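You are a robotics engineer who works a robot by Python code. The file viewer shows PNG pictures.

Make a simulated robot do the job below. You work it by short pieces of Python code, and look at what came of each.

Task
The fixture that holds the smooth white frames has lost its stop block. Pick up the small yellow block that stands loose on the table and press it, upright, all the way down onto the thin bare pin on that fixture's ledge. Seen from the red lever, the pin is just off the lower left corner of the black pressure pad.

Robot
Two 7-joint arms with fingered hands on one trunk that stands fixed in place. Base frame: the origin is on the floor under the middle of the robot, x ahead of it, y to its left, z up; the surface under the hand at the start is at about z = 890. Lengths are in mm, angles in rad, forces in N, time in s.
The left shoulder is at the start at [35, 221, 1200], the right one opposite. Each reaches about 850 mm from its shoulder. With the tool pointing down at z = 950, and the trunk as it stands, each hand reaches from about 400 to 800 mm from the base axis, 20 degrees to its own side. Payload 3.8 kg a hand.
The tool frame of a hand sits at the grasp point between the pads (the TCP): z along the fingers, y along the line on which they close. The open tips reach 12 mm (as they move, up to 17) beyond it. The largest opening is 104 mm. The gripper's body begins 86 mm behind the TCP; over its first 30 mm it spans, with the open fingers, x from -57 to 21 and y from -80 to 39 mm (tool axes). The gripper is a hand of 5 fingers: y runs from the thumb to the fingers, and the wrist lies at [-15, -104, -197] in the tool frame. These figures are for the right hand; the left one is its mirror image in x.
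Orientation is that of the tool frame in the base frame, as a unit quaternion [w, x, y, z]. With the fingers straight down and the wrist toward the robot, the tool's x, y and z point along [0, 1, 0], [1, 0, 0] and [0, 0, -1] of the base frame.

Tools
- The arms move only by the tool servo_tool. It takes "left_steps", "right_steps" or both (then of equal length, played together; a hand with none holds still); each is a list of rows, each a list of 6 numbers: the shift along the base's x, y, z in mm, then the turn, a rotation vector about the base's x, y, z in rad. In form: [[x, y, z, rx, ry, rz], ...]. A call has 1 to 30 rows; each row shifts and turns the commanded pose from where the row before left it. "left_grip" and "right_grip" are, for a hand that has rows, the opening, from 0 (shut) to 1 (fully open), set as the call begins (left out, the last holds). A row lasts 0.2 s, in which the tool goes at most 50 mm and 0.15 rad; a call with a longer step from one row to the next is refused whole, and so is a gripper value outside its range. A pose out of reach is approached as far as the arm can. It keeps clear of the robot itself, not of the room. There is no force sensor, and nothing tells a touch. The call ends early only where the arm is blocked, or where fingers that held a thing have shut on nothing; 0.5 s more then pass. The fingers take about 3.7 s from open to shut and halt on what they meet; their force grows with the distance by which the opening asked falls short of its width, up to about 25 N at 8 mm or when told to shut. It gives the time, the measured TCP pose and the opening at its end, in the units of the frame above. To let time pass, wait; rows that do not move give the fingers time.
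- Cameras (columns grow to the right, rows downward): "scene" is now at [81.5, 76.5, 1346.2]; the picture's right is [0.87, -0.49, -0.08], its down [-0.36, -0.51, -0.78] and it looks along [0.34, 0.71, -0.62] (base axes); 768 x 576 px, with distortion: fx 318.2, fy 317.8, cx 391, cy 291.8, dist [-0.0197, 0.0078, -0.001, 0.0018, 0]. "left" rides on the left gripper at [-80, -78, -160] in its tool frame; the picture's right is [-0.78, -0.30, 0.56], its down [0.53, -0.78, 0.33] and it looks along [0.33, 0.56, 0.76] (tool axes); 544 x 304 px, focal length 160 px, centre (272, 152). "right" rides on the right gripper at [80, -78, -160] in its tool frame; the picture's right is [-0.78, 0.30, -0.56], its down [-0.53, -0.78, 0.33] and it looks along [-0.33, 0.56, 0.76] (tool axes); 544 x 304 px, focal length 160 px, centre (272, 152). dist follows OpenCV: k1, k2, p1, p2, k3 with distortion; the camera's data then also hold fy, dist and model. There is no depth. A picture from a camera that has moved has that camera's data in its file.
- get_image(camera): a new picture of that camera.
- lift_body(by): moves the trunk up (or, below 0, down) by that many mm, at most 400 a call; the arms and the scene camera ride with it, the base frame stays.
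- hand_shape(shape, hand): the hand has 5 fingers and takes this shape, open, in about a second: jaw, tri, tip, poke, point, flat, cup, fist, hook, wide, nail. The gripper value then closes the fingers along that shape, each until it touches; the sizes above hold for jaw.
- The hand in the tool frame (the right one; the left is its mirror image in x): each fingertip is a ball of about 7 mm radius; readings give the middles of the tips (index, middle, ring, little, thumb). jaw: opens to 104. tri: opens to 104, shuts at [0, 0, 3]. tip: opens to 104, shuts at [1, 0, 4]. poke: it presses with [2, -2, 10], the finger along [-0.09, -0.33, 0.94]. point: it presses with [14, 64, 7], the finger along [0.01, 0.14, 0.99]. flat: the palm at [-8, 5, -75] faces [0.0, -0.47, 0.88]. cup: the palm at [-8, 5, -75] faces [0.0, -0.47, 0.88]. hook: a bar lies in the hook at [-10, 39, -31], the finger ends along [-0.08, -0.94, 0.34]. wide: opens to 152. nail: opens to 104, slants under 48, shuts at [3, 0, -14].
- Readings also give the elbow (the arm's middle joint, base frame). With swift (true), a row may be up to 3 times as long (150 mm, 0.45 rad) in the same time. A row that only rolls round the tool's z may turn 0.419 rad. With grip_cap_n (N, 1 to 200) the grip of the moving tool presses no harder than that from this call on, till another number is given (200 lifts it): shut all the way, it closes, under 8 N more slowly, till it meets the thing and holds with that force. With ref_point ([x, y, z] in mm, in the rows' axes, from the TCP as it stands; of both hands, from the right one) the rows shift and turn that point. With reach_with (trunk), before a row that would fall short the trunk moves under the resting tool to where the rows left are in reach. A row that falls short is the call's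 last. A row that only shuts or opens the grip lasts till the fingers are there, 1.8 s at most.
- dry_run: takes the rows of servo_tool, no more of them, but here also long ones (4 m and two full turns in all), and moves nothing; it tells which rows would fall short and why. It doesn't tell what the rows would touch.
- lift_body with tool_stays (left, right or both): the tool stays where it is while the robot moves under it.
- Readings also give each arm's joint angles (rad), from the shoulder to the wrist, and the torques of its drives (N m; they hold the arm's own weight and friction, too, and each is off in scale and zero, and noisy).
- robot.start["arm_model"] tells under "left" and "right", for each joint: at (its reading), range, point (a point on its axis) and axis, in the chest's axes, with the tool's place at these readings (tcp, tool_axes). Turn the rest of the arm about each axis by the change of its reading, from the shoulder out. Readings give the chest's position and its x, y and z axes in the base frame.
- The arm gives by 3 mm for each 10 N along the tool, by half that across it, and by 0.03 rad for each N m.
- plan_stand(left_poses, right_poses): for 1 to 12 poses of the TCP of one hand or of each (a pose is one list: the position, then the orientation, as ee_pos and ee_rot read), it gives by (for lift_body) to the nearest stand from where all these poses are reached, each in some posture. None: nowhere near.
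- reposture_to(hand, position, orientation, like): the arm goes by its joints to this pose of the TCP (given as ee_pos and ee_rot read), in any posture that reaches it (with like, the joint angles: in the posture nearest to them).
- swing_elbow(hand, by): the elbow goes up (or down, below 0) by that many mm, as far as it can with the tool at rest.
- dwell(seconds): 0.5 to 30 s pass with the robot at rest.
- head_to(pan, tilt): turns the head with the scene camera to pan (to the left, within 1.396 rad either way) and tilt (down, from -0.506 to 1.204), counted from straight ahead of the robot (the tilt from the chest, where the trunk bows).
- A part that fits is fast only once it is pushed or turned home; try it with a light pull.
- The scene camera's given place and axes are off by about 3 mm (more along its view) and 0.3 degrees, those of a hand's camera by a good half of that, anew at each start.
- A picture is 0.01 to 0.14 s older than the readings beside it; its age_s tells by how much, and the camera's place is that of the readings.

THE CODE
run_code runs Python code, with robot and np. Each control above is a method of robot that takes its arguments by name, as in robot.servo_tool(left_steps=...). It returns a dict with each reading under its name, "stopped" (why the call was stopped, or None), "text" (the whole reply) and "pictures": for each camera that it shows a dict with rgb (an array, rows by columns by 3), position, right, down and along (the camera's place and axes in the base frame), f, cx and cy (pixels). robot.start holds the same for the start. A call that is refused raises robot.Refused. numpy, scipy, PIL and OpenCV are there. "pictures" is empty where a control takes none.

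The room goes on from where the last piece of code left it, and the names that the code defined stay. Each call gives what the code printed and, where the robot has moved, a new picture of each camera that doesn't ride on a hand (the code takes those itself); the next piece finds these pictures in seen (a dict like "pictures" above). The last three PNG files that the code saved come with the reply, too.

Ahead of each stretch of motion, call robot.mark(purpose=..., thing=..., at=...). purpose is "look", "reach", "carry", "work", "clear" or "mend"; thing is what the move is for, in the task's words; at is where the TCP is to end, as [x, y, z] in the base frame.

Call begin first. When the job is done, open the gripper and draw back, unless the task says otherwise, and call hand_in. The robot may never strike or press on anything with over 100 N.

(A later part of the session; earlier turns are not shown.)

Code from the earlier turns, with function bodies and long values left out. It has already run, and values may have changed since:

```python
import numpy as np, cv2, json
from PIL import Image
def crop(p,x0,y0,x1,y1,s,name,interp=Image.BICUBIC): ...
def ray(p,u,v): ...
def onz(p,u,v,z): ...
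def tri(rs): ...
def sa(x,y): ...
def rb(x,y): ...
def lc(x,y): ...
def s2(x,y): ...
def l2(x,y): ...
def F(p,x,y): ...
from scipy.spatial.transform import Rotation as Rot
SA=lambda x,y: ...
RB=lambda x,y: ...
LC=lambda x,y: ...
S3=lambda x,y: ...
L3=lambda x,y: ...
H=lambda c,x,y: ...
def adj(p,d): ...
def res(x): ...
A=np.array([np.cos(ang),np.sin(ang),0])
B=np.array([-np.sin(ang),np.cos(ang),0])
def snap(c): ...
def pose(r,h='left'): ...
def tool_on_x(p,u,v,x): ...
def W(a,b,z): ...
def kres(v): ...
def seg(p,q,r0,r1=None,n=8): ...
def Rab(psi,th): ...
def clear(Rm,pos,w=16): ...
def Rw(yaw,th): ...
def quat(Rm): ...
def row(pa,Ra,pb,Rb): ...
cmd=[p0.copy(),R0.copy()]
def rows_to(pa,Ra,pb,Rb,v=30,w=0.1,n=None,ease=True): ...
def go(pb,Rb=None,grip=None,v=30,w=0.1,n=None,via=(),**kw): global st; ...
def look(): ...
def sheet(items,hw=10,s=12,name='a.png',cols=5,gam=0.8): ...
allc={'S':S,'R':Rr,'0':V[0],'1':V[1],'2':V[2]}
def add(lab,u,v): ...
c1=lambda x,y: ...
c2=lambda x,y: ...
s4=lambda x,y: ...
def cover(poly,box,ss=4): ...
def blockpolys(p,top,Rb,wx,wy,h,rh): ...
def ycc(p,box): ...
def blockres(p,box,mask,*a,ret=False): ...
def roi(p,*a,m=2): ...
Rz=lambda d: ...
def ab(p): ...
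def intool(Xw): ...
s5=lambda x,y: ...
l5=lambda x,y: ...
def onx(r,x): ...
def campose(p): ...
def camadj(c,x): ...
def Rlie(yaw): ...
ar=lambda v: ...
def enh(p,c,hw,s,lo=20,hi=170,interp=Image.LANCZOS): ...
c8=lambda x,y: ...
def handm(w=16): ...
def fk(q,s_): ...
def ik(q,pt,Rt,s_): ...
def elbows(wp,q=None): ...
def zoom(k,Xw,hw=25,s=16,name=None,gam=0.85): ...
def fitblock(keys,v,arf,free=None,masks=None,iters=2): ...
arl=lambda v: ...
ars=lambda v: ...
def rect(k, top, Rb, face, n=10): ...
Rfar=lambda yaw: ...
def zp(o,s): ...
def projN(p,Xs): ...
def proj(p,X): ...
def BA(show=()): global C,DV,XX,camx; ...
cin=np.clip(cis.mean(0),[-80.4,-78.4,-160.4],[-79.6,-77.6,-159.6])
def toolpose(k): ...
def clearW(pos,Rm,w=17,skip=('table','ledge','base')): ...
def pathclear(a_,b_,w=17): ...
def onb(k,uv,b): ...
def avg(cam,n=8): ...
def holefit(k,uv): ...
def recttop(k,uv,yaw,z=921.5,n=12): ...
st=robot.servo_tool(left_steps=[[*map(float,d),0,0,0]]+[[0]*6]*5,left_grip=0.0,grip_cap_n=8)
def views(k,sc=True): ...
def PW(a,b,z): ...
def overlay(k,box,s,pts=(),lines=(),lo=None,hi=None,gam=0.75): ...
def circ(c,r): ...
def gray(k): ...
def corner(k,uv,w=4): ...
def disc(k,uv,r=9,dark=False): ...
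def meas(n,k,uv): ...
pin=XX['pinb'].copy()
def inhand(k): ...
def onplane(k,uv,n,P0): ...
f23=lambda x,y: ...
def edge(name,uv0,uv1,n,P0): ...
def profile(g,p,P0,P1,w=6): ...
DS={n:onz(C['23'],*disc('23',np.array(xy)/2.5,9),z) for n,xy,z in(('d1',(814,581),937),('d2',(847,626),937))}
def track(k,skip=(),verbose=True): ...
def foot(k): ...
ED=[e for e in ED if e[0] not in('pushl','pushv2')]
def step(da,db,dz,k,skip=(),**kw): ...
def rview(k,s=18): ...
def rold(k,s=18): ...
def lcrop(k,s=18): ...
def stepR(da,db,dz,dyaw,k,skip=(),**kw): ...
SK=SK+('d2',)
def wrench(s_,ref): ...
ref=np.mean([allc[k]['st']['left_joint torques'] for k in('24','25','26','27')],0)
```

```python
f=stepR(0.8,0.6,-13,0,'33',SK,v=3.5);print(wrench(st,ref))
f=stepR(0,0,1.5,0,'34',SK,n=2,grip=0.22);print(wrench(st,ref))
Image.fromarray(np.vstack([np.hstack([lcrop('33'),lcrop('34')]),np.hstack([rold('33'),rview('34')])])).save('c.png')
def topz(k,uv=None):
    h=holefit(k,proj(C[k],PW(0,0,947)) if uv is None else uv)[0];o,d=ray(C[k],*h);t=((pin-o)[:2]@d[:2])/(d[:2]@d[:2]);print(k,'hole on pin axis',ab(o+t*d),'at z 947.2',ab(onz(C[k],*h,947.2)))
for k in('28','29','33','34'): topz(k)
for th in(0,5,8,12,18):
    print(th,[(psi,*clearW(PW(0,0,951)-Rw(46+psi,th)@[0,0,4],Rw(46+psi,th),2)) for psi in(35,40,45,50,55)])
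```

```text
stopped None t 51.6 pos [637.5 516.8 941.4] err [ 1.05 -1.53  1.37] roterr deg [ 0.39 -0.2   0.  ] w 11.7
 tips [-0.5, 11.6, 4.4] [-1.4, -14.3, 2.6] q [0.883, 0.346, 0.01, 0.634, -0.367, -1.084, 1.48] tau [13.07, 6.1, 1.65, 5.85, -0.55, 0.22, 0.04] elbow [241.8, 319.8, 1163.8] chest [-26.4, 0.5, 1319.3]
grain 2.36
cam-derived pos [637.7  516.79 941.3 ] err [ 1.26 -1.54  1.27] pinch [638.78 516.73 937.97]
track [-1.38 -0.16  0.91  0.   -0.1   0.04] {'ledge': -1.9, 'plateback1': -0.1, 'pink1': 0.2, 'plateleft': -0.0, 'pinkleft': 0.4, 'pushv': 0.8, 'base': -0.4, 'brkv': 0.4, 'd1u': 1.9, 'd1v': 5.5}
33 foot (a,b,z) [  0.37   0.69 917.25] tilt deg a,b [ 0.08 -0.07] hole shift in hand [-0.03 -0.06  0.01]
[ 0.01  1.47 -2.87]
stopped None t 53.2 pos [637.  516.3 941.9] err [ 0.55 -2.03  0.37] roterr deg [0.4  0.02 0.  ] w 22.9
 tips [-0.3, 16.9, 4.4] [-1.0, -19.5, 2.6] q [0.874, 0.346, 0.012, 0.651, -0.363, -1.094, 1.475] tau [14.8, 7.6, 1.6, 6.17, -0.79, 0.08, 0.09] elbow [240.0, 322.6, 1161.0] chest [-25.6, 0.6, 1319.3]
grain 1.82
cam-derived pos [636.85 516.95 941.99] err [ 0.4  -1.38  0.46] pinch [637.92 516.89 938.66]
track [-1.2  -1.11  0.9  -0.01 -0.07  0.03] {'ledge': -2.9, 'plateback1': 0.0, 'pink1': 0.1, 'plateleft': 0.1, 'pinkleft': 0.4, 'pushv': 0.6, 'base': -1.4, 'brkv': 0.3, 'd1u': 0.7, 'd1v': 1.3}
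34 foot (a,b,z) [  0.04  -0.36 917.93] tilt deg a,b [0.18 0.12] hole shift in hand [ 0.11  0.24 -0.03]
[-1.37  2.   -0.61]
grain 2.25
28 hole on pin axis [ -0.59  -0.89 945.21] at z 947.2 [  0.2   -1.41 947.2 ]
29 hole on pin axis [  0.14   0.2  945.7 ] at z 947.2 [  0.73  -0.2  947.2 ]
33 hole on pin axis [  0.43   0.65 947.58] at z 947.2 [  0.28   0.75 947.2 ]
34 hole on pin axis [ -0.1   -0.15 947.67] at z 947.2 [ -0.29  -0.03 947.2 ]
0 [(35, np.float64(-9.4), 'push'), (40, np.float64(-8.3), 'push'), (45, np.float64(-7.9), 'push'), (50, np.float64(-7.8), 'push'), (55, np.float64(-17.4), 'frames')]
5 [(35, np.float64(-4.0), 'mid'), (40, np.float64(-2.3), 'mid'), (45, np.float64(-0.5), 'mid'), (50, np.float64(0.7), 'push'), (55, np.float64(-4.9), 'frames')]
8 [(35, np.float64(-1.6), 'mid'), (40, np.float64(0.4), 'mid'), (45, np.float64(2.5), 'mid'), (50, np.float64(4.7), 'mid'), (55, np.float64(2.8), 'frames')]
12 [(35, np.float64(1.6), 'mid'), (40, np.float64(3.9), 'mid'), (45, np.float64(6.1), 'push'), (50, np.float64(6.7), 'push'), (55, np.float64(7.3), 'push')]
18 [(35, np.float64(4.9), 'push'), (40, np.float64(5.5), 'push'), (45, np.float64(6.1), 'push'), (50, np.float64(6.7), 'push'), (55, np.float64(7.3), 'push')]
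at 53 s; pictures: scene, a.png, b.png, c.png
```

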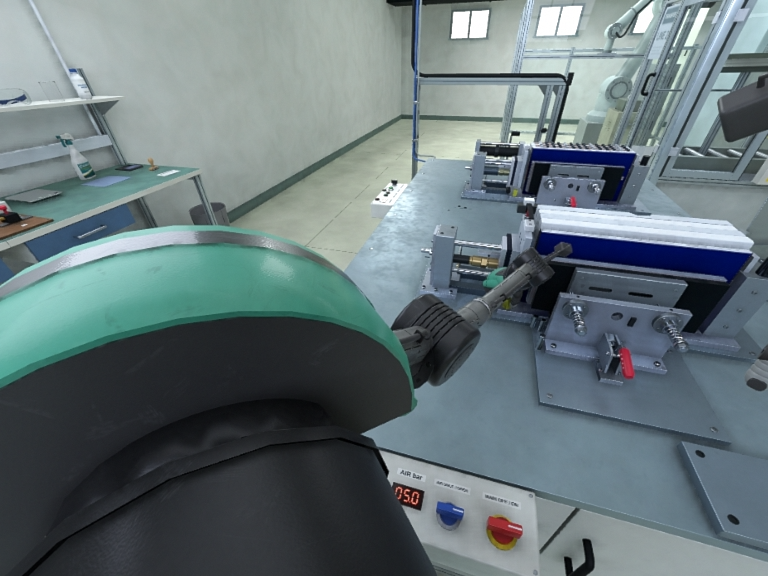

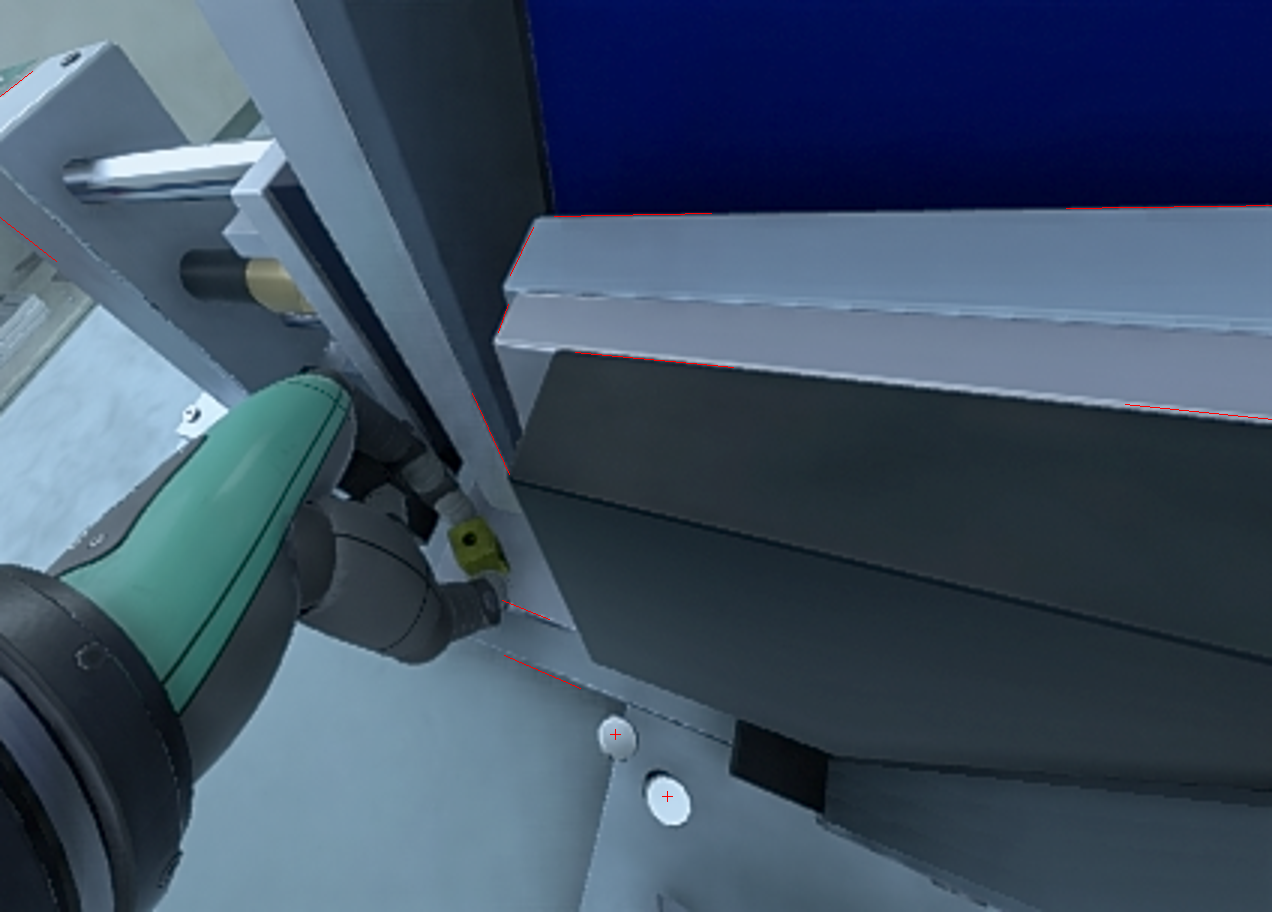

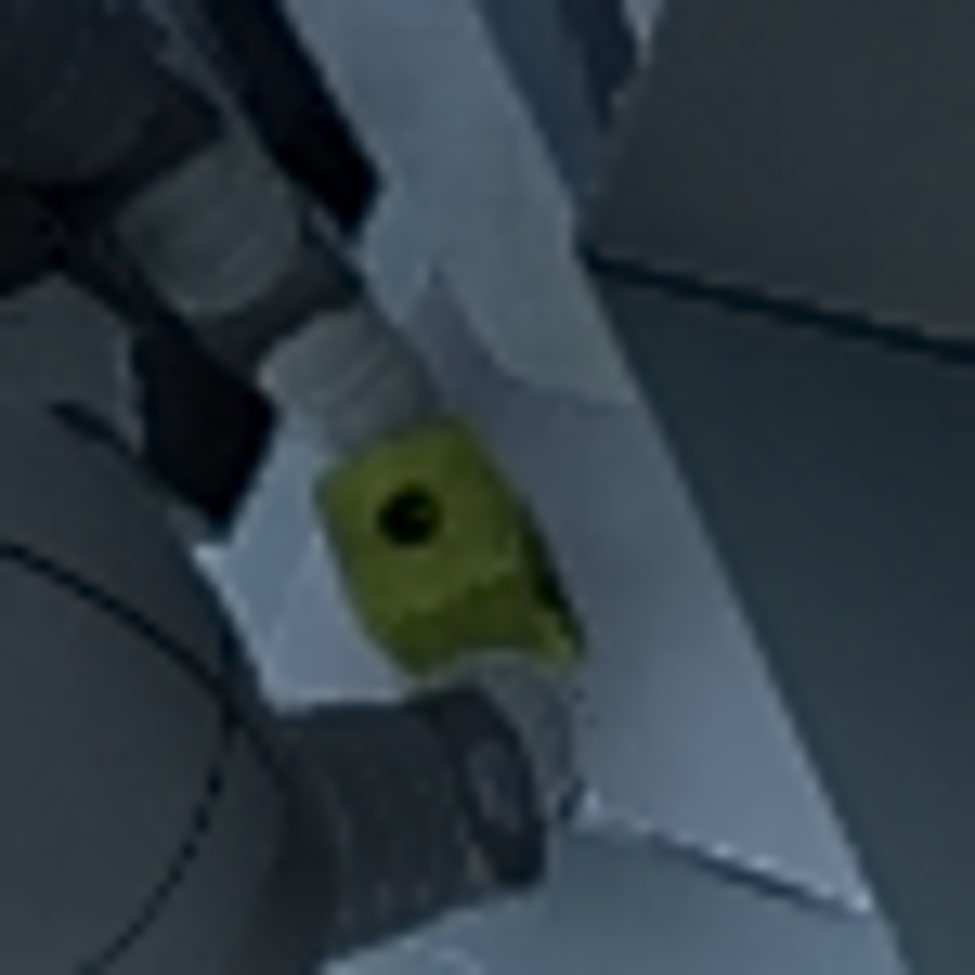

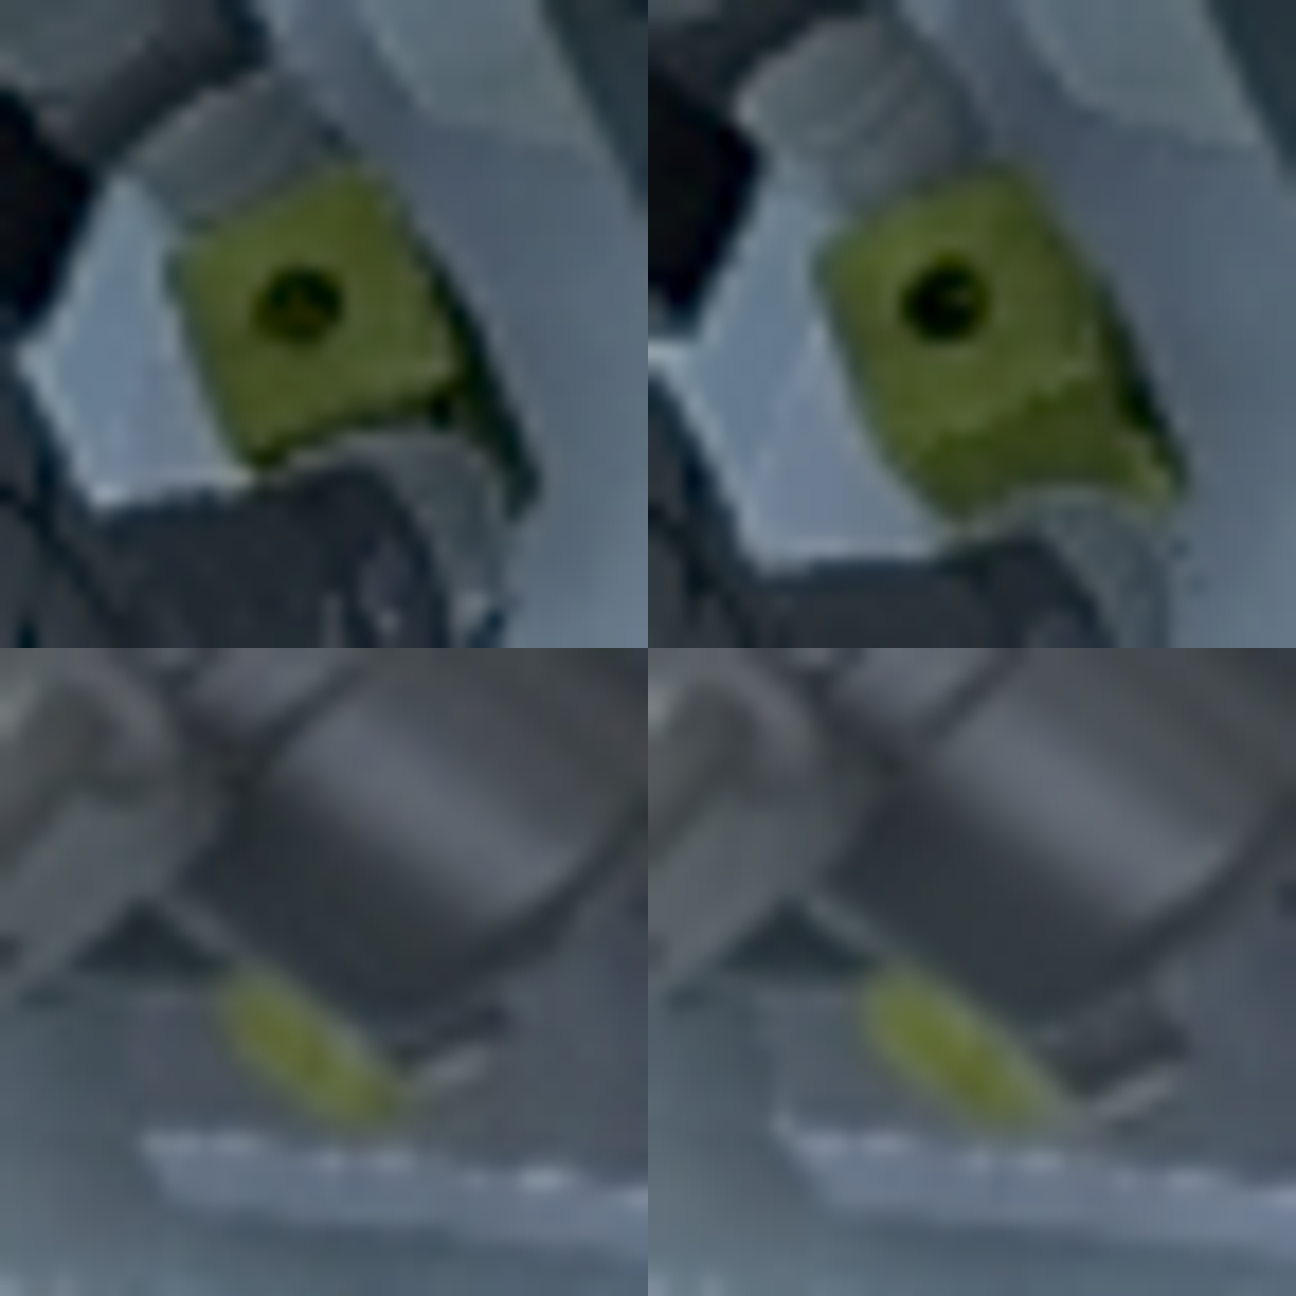

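```python
iT=np.array([-0.3,17.6,4.3])
for th in(3,5,8):
    print(th,[(psi,*clearW(PW(0,0,951)-Rw(46+psi,th)@iT,Rw(46+psi,th),23)) for psi in(20,25,30,35,40,45)])
Rq=Rw(46+33,6);tq=PW(0,0,959.5)-Rq@iT
up1=(cmd[0]+[0,0,21]-2*B,cmd[1])
print(pathclear(tuple(cmd),up1,23),pathclear(up1,(tq,Rq),23))
wp=[tuple(cmd),up1,(tq,Rq),(tq-[0,0,30],Rq)]
print(robot.dry_run(left_steps=[row(*wp[i],*wp[i+1]) for i in range(len(wp)-1)])['text']);elbows(wp)
print('camera',ab(PW(0,0,952)+Rq@(cin-iT)),'now',ab(C['29']['position']))
```

```text
3 [(20, np.float64(-5.6), 'push'), (25, np.float64(-5.3), 'push'), (30, np.float64(-5.0), 'push'), (35, np.float64(-4.6), 'push'), (40, np.float64(-4.3), 'push'), (45, np.float64(-3.9), 'push')]
5 [(20, np.float64(-3.1), 'push'), (25, np.float64(-2.7), 'push'), (30, np.float64(-2.2), 'push'), (35, np.float64(-1.8), 'push'), (40, np.float64(-1.3), 'push'), (45, np.float64(-0.9), 'push')]
8 [(20, np.float64(0.9), 'push'), (25, np.float64(1.5), 'push'), (30, np.float64(2.1), 'push'), (35, np.float64(2.6), 'push'), (40, np.float64(3.1), 'push'), (45, np.float64(3.6), 'push')]
(np.float64(-0.9), 'knob') (np.float64(-0.5), 'push')
every row is in reach
left fingertips at the last pose, as now bent (base frame): [[638.0, 513.0, 930.0], [620.0, 498.0, 992.0], [602.0, 498.0, 997.0], [589.0, 500.0, 1001.0], [631.0, 477.0, 931.0]]
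0 [ 0.85  0.35  0.03  0.75 -0.34 -1.16  1.44] elbow [-154. -416. 1158.] min z 1158 wrist [   7. -129. 1145.]
1 [ 1.02  0.32 -0.05  0.52 -0.36 -1.21  1.27] elbow [-129. -405. 1195.] min z 1161 wrist [  36. -122. 1158.]
2 [ 0.72  0.37 -0.25  0.98 -0.04 -1.38  1.22] elbow [-169. -434. 1129.] min z 1129 wrist [  56. -194. 1125.]
camera [ 103.75  -46.56 1124.09] now [  67.92  -46.8  1119.8 ]
at 53 s; pictures: scene
```

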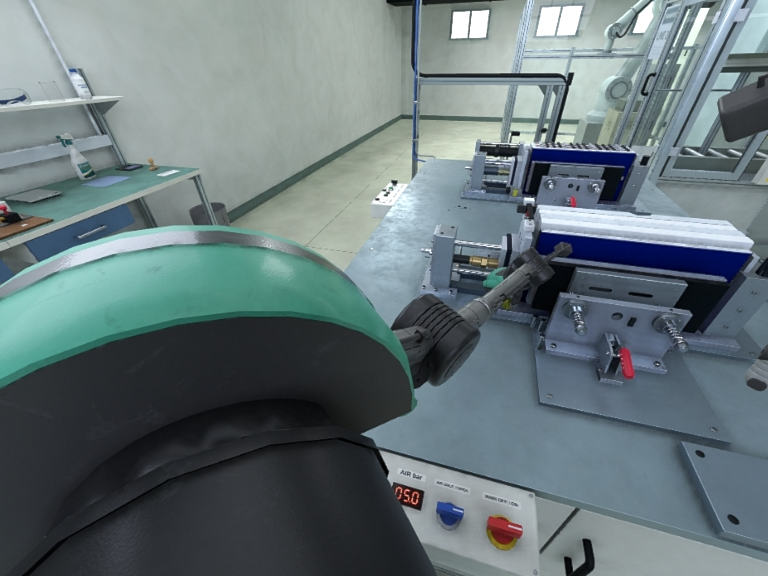

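```python
def Rp3(psi,th,pit): return Rot.from_rotvec(-Rw(46+psi,0)[:,0]*np.radians(pit)).as_matrix()@Rw(46+psi,th)
print('midplate top',ab(onplane('22',(1320/2.5,368/2.5),B,PW(0,-26,1000))))
for pit in(4,7):
  for th in(6,9,12):
    print(pit,th,[(psi,*clearW(PW(0,0,951)-Rp3(psi,th,pit)@iT,Rp3(psi,th,pit),23)) for psi in(25,30,35,40)],ab(PW(0,0,951)+Rp3(33,th,pit)@(cin-iT)))
Rq=Rp3(34,9,6);tq=PW(0,0,959.5)-Rq@iT
print(pathclear(up1,(tq,Rq),23))
wp=[tuple(cmd),up1,(tq,Rq),(tq-[0,0,30],Rq)]
print(robot.dry_run(left_steps=[row(*wp[i],*wp[i+1]) for i in range(len(wp)-1)])['text']);elbows(wp)
```

```text
midplate top [ 120.24  -26.   1076.15]
4 6 [(25, np.float64(1.0), 'push'), (30, np.float64(1.8), 'push'), (35, np.float64(2.2), 'push'), (40, np.float64(2.3), 'push')] [ 110.16  -56.43 1116.  ]
4 9 [(25, np.float64(2.8), 'push'), (30, np.float64(3.7), 'push'), (35, np.float64(4.4), 'push'), (40, np.float64(5.1), 'push')] [ 102.65  -61.56 1118.99]
4 12 [(25, np.float64(4.3), 'push'), (30, np.float64(4.9), 'push'), (35, np.float64(5.5), 'push'), (40, np.float64(5.9), 'push')] [  95.    -66.74 1121.49]
7 6 [(25, np.float64(1.2), 'push'), (30, np.float64(2.0), 'push'), (35, np.float64(2.7), 'push'), (40, np.float64(1.5), 'midpl')] [ 114.78  -63.55 1110.16]
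7 9 [(25, np.float64(3.0), 'push'), (30, np.float64(3.8), 'push'), (35, np.float64(4.5), 'push'), (40, np.float64(5.2), 'push')] [ 107.35  -68.81 1113.13]
7 12 [(25, np.float64(4.6), 'push'), (30, np.float64(5.2), 'push'), (35, np.float64(5.7), 'push'), (40, np.float64(6.1), 'push')] [  99.78  -74.1  1115.62]
(np.float64(3.6), 'mid')
every row is in reach
left fingertips at the last pose, as now bent (base frame): [[638.0, 513.0, 930.0], [616.0, 492.0, 989.0], [597.0, 491.0, 993.0], [585.0, 493.0, 996.0], [632.0, 477.0, 927.0]]
0 [ 0.85  0.35  0.03  0.75 -0.34 -1.16  1.44] elbow [-154. -416. 1158.] min z 1158 wrist [   7. -129. 1145.]
1 [ 0.89  0.32 -0.07  0.7  -0.42 -1.21  1.36] elbow [-140. -418. 1164.] min z 1159 wrist [  41. -144. 1142.]
2 [ 0.92  0.31 -0.09  0.56 -0.44 -1.12  1.43] elbow [-133. -417. 1170.] min z 1164 wrist [  41. -144. 1112.]
at 53 s; pictures: scene
```

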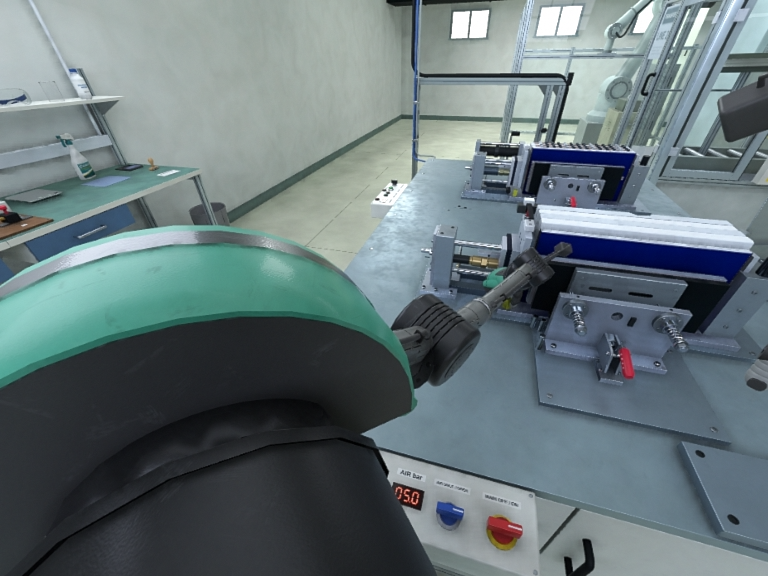

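```python
Rq=Rp3(33,10,4);comp=np.array([0.4,1.6,-0.3]);tq=PW(0,0,959.5)-Rq@iT+comp
robot.mark(purpose="work",thing="small yellow block: press it home from the top",at=[float(x) for x in tq-[0,0,6]])
go(tq,Rq,v=8,w=0.06,via=[(cmd[0]+[0,0,20]-1*B,cmd[1])])
def obs_(k,skip=SK):
    views(k);C[k]=track(k,skip);pp,Rm=toolpose(k);print('index tip',ab(pp+Rm@iT),'by reading',ab(pp+Rm@np.array(st['left_fingertips'][0])))
    overlay(k,(120,0,544,304),3,list(DS.values()),[[e[1],e[2]] for e in ED]).save('a.png');overlay(k,(245,140,320,215),13,[PW(0,0,947.3)]).save('b.png')
obs_('35');ref2=np.array(st['left_joint torques'])
rview('35').save('c.png')
```

```text
stopped None t 55.0 pos [634.7 498.2 963.5] err [ 1.   -1.58  1.36] roterr deg [-0.14  0.02 -0.07] w 22.4
 tips [-0.9, 19.3, 4.1] [-1.0, -19.5, 2.6] q [0.883, 0.33, -0.042, 0.724, -0.375, -1.204, 1.318] tau [15.29, 4.69, 1.32, 6.83, -0.7, 0.44, 0.15] elbow [246.2, 313.2, 1164.2] chest [-25.7, 0.8, 1319.3]
grain 4.04
cam-derived pos [636.05 498.86 963.64] err [ 2.35 -0.92  1.5 ] pinch [636.7  498.97 960.2 ]
track [-2.08  0.03 -0.25  0.02 -0.02  0.03] {'ledge': -1.4, 'plateback1': -0.4, 'pink1': 1.2, 'plateleft': 0.2, 'pinkleft': -0.0, 'pushv': 36.1, 'base': 0.1, 'brkv': 1.3, 'd1u': 0.1, 'd1v': -0.1}
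index tip [ -0.02   1.02 960.43] by reading [ -0.46   2.73 960.85]
grain 4.94
at 55 s; pictures: scene, a.png, b.png, c.png
```

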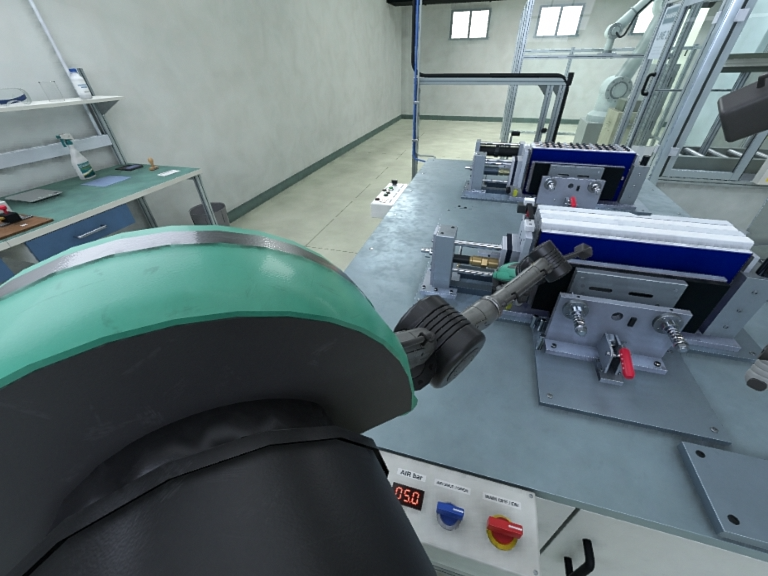

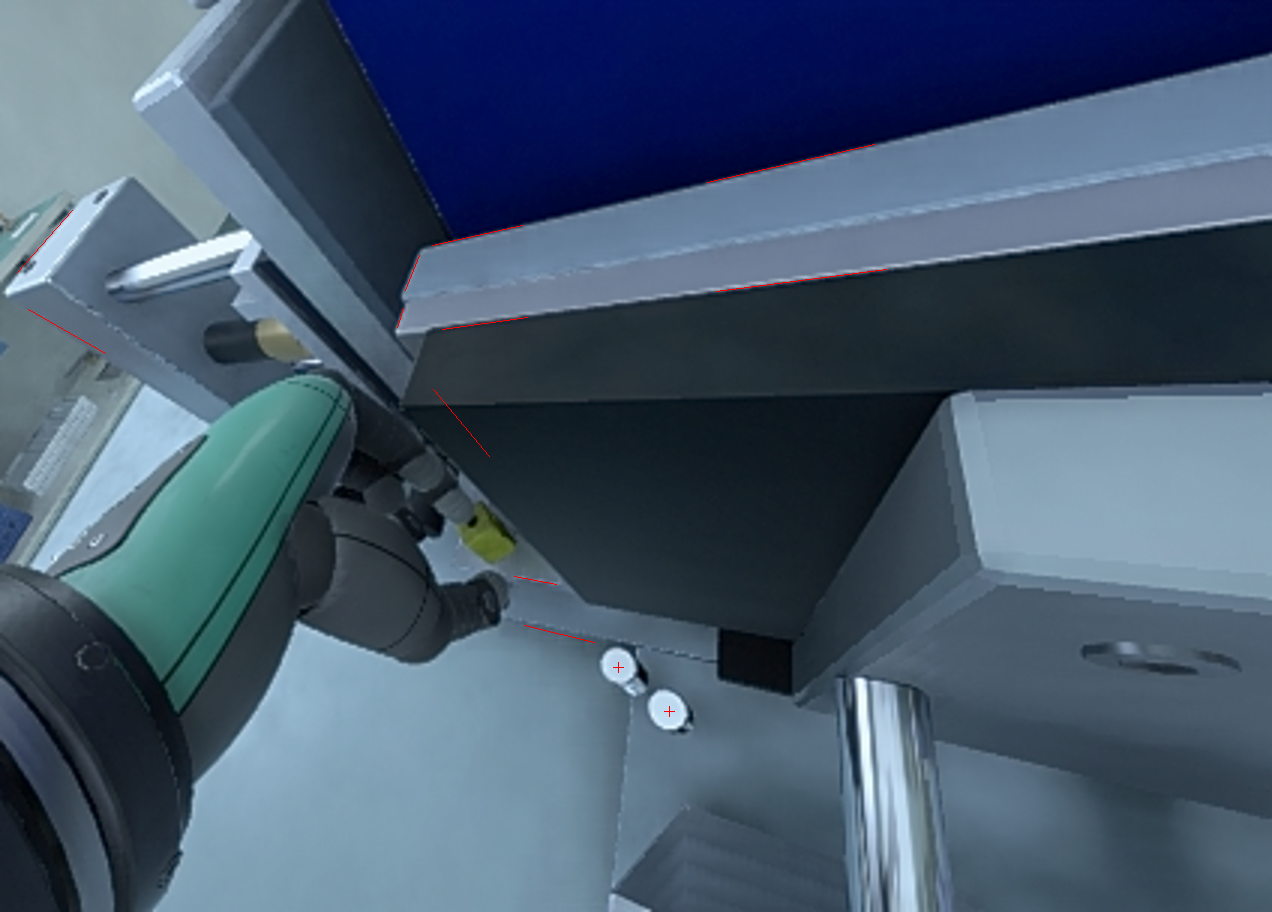

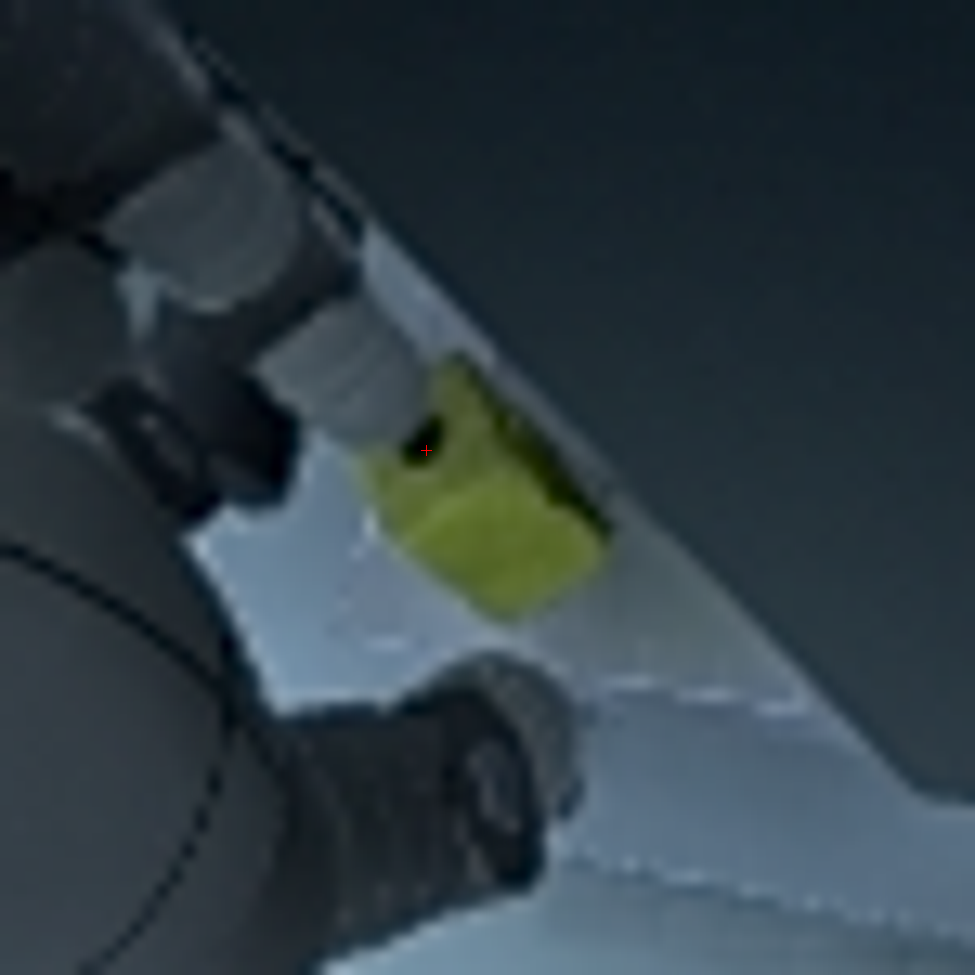

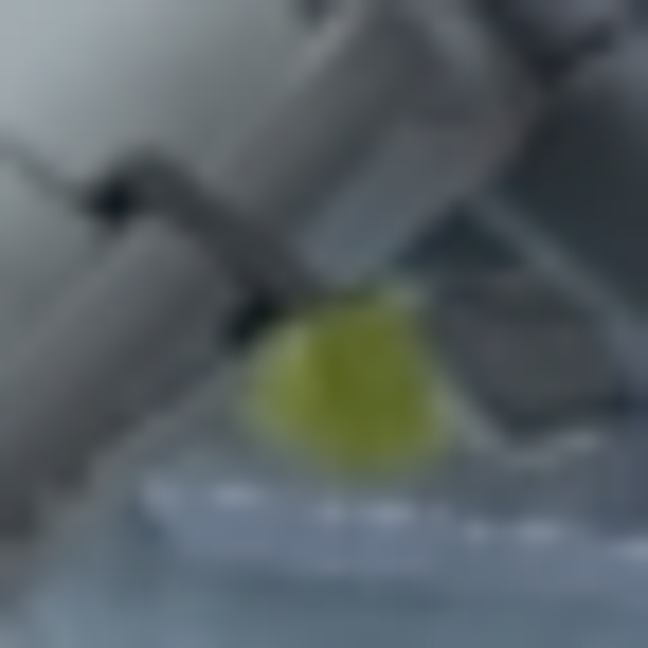

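```python
zz=zp((245,140),13)
print([ab(onz(C['35'],*zz(*xy),917)) for xy in[(510,628),(615,545)]],[ab(onz(C['35'],*zz(*xy),947.3)) for xy in[(395,548),(515,458),(455,345)]])
SK2=SK[:-1]+('pushv',)
go(cmd[0]-1.2*B+[0,0,-20],v=3)
obs_('36',SK2);print(wrench(st,ref2))
def lcrop(k,s=18): return crop((255*(allc[k]['rgb']/255.)**0.65).astype(np.uint8),260,157,296,193,s,None)
Image.fromarray(np.vstack([np.hstack([lcrop('35'),lcrop('36')]),np.hstack([rold('35'),rview('36')])])).save('c.png')
```

```text
[array([ -0.57,  -9.77, 917.  ]), array([  9.91,   1.24, 917.  ])] [array([ -0.88, -10.74, 947.3 ]), array([ 10.07,   0.05, 947.3 ]), array([  0.25,  11.92, 947.3 ])]
stopped None t 57.0 pos [635.1 499.8 958.3] err [ 2.23  0.89 16.16] roterr deg [ 0.93 -0.89 -0.11] w 24.2
 tips [0.0, 16.8, 3.1] [-1.0, -19.5, 2.6] q [0.888, 0.328, -0.052, 0.681, -0.4, -1.161, 1.353] tau [3.57, -1.16, 1.68, -0.61, 1.69, -0.66, -0.06] elbow [242.6, 315.2, 1161.5] chest [-30.3, -2.0, 1320.6]
grain 1.38
cam-derived pos [634.9 499.  957.4] err [ 2.03  0.09 15.25] pinch [635.6  499.18 953.97]
track [-1.27  1.    0.09  0.03 -0.03  0.04] {'ledge': -1.5, 'plateback1': -0.0, 'pink1': 2.0, 'plateleft': 0.5, 'pinkleft': 0.3, 'base': 0.5, 'brkv': 0.7, 'd1u': -0.5, 'd1v': 0.2, 'd2u': 1.0, 'd2v': -0.7}
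index tip [ -1.08   1.66 954.96] by reading [ -1.02   0.62 956.01]
[  2.28  -2.39 -20.03]
grain 3.65
at 57 s; pictures: scene, a.png, b.png, c.png
```

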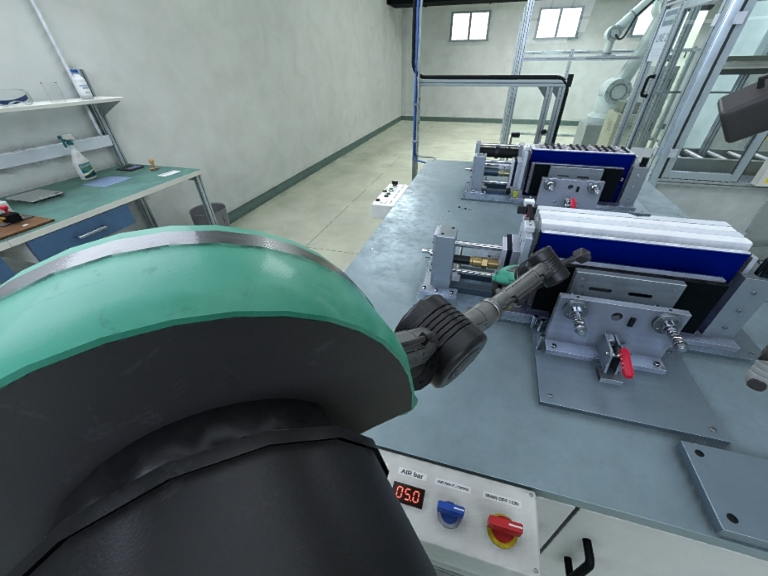

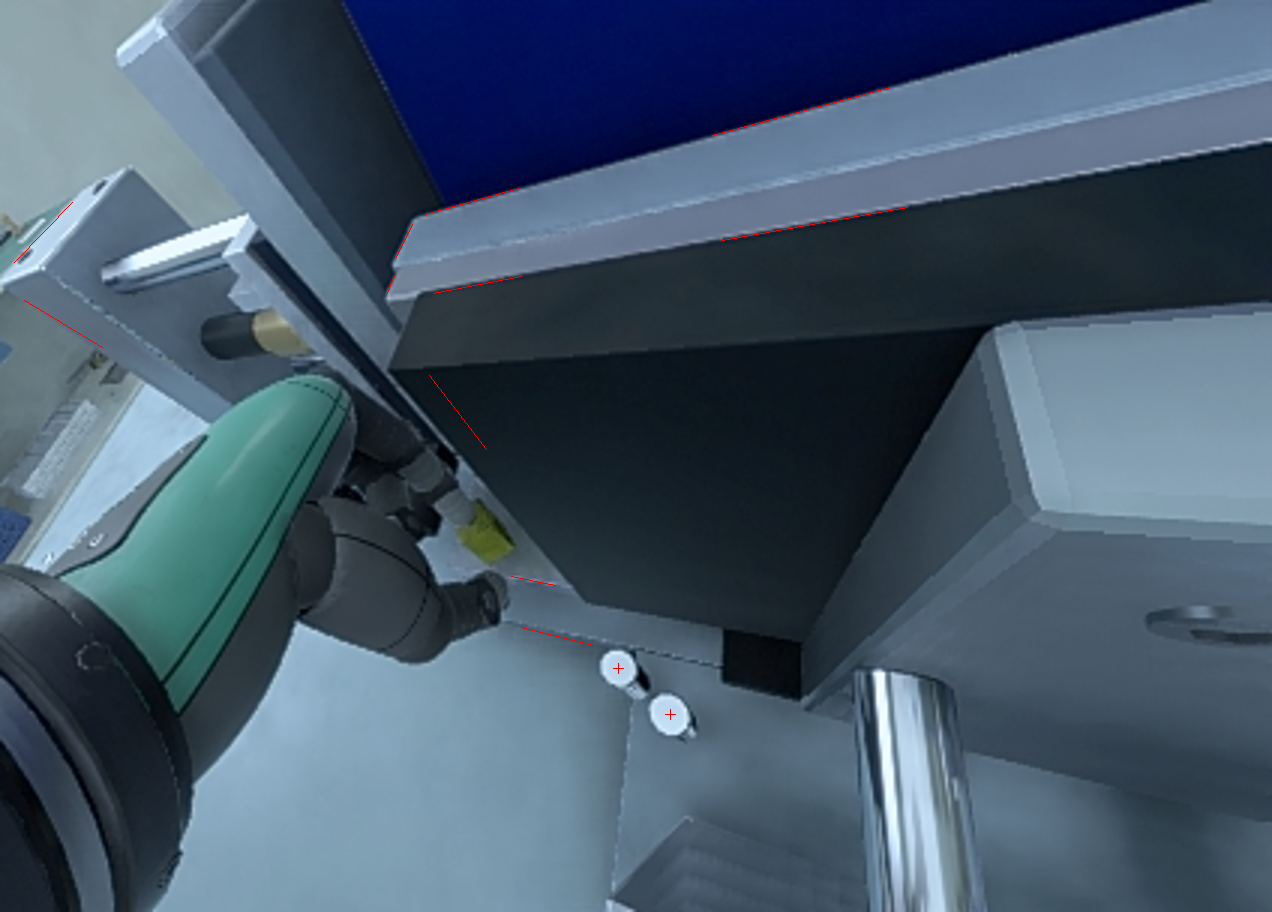

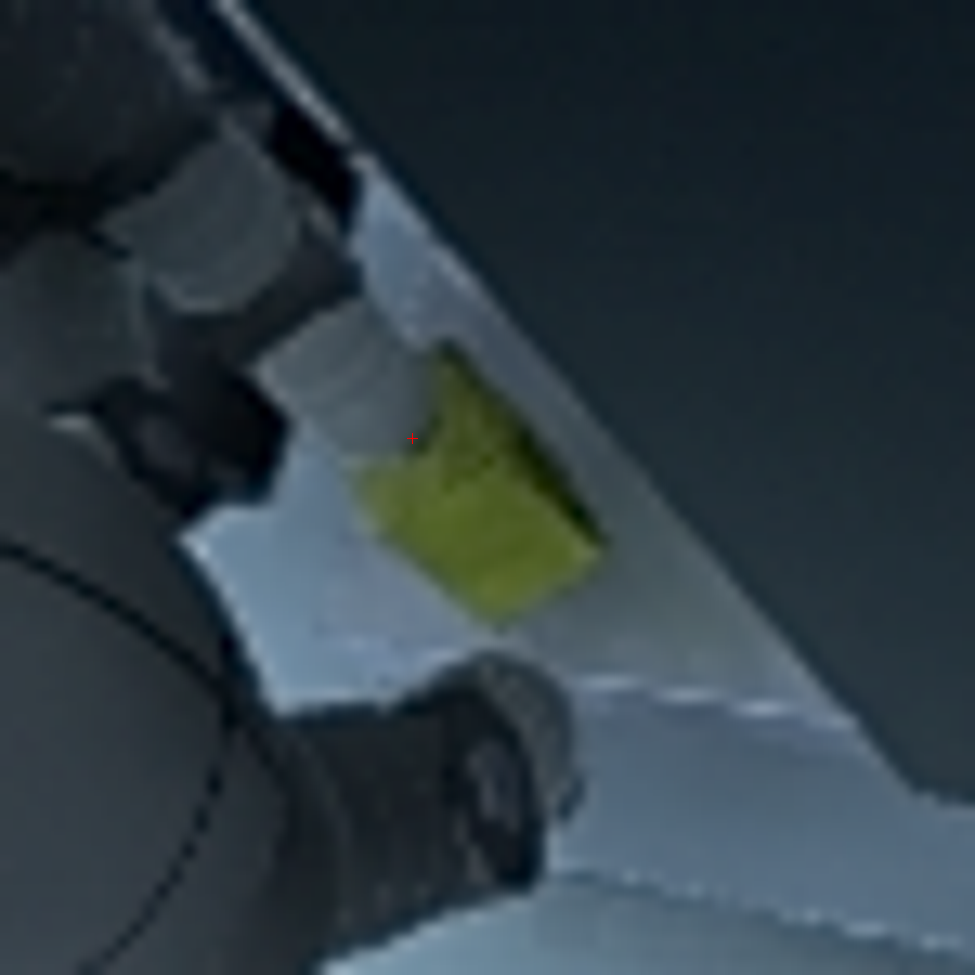

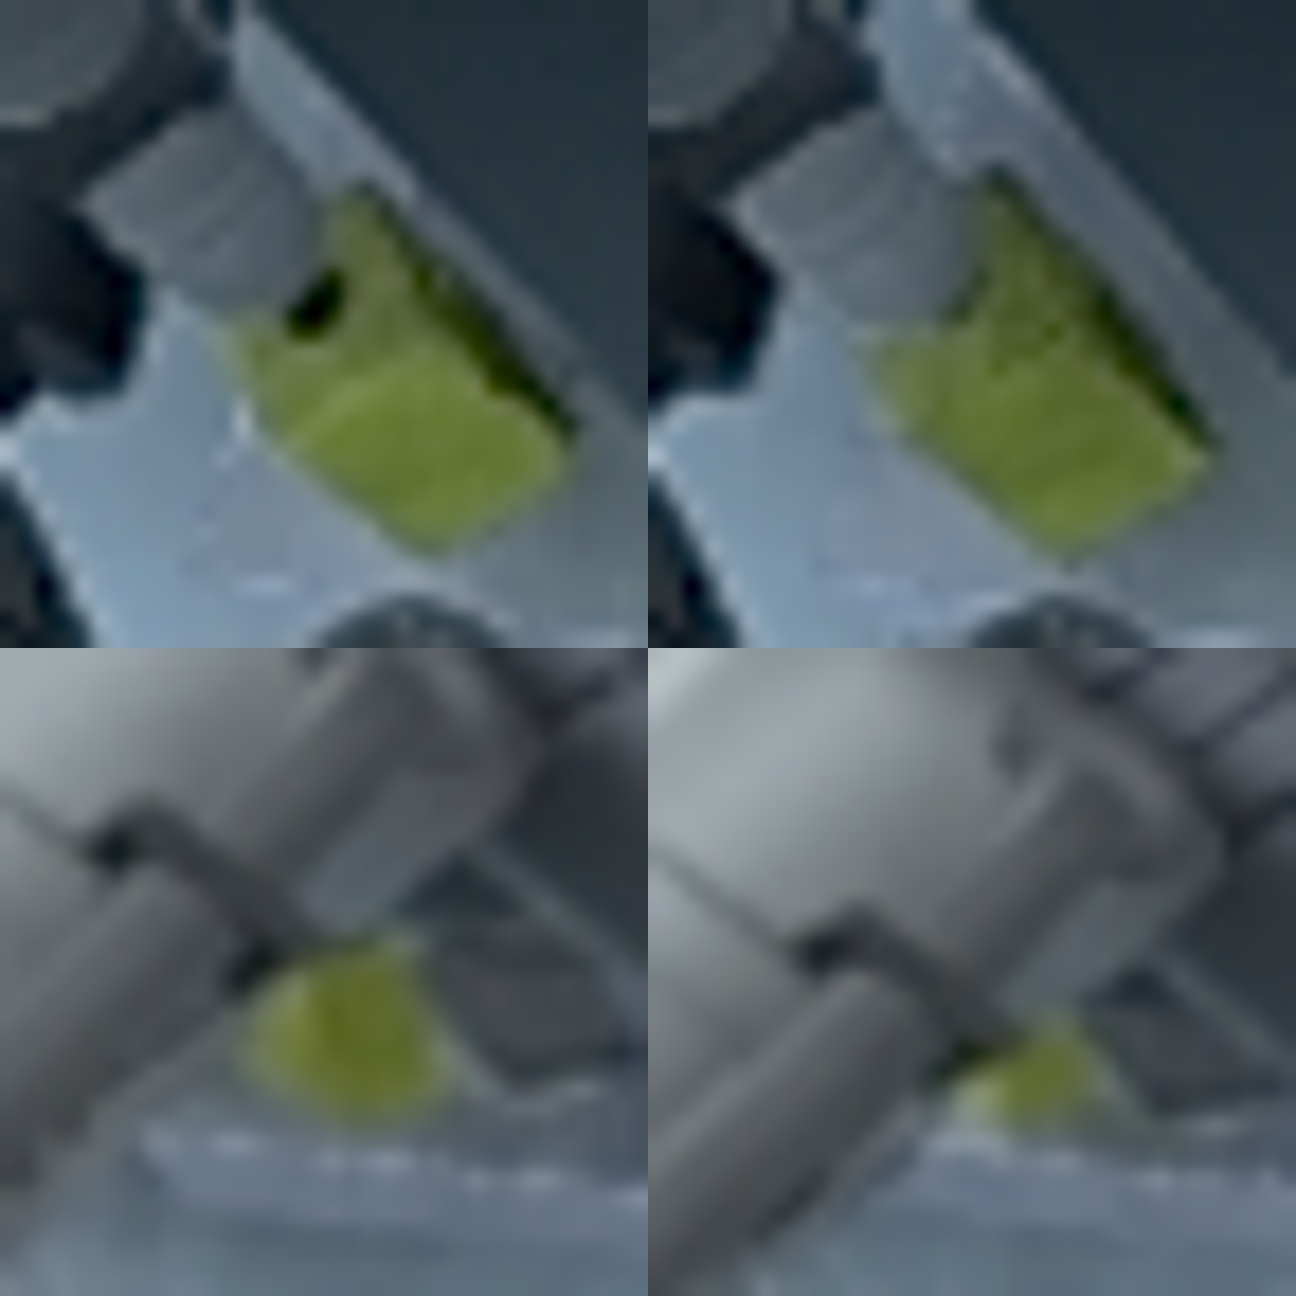

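```python
def wrench6(s_,ref):
    q=np.array(s_['left_joint angles']);_,p_,R_=fk(q,s_);J=[]
    for i in range(7):
        _,a_,b_=fk(q+np.eye(7)[i]*1e-5,s_);J.append(np.r_[(a_-p_)/1e-2,Rot.from_matrix(b_@np.linalg.inv(R_)).as_rotvec()/1e-5])
    w=1/np.array([.8,.6,.3,.5,.15,.1,.03]);x=np.linalg.lstsq(np.array(J)*w[:,None],(np.array(s_['left_joint torques'])-ref)*w,rcond=None)[0]
    F,M=x[:3],x[3:];return F,ab(p_+1000*np.cross(F,M)/(F@F))
F,at=wrench6(st,ref2);print(F,at)
if np.hypot(*at[:2])<30:
    go(cmd[0]+0.5*A-0.8*B+[0,0,-11],v=3)
    obs_('37',SK2);print(wrench(st,ref2),wrench6(st,ref2))
    Image.fromarray(np.vstack([np.hstack([lcrop('36'),lcrop('37')]),np.hstack([rold('36'),rview('37')])])).save('c.png')
```

```text
[ -0.58  -2.26 -19.04] [-16.81 -17.66 958.79]
stopped None t 58.5 pos [635.5 498.5 957.6] err [ 2.83  0.51 26.46] roterr deg [ 2.13 -1.37  0.21] w 23.0
 tips [-0.4, 18.0, 3.9] [-1.0, -19.5, 2.6] q [0.895, 0.323, -0.066, 0.656, -0.422, -1.141, 1.381] tau [-3.33, -3.95, 1.66, -6.14, 3.27, -0.99, -0.09] elbow [247.5, 316.0, 1164.6] chest [-32.3, -3.9, 1319.2]
grain 2.94
cam-derived pos [633.83 499.23 957.91] err [ 1.16  1.24 26.77] pinch [634.56 499.49 954.5 ]
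track [-0.13 -0.12 -0.47  0.01 -0.04  0.02] {'ledge': -1.5, 'plateback1': 0.2, 'pink1': 2.9, 'plateleft': 0.5, 'pinkleft': 0.2, 'base': -0.0, 'brkv': 0.5, 'd1u': -0.6, 'd1v': 0.0, 'd2u': 1.3, 'd2v': -0.0}
index tip [ -0.42   1.1  955.28] by reading [ -0.59   1.4  955.73]
[  6.59  -1.5  -35.17] (array([ 15.72,   1.73, -36.15]), array([ 32.92,  16.77, 974.94]))
grain 3.86
at 58 s; pictures: scene, a.png, b.png, c.png
```

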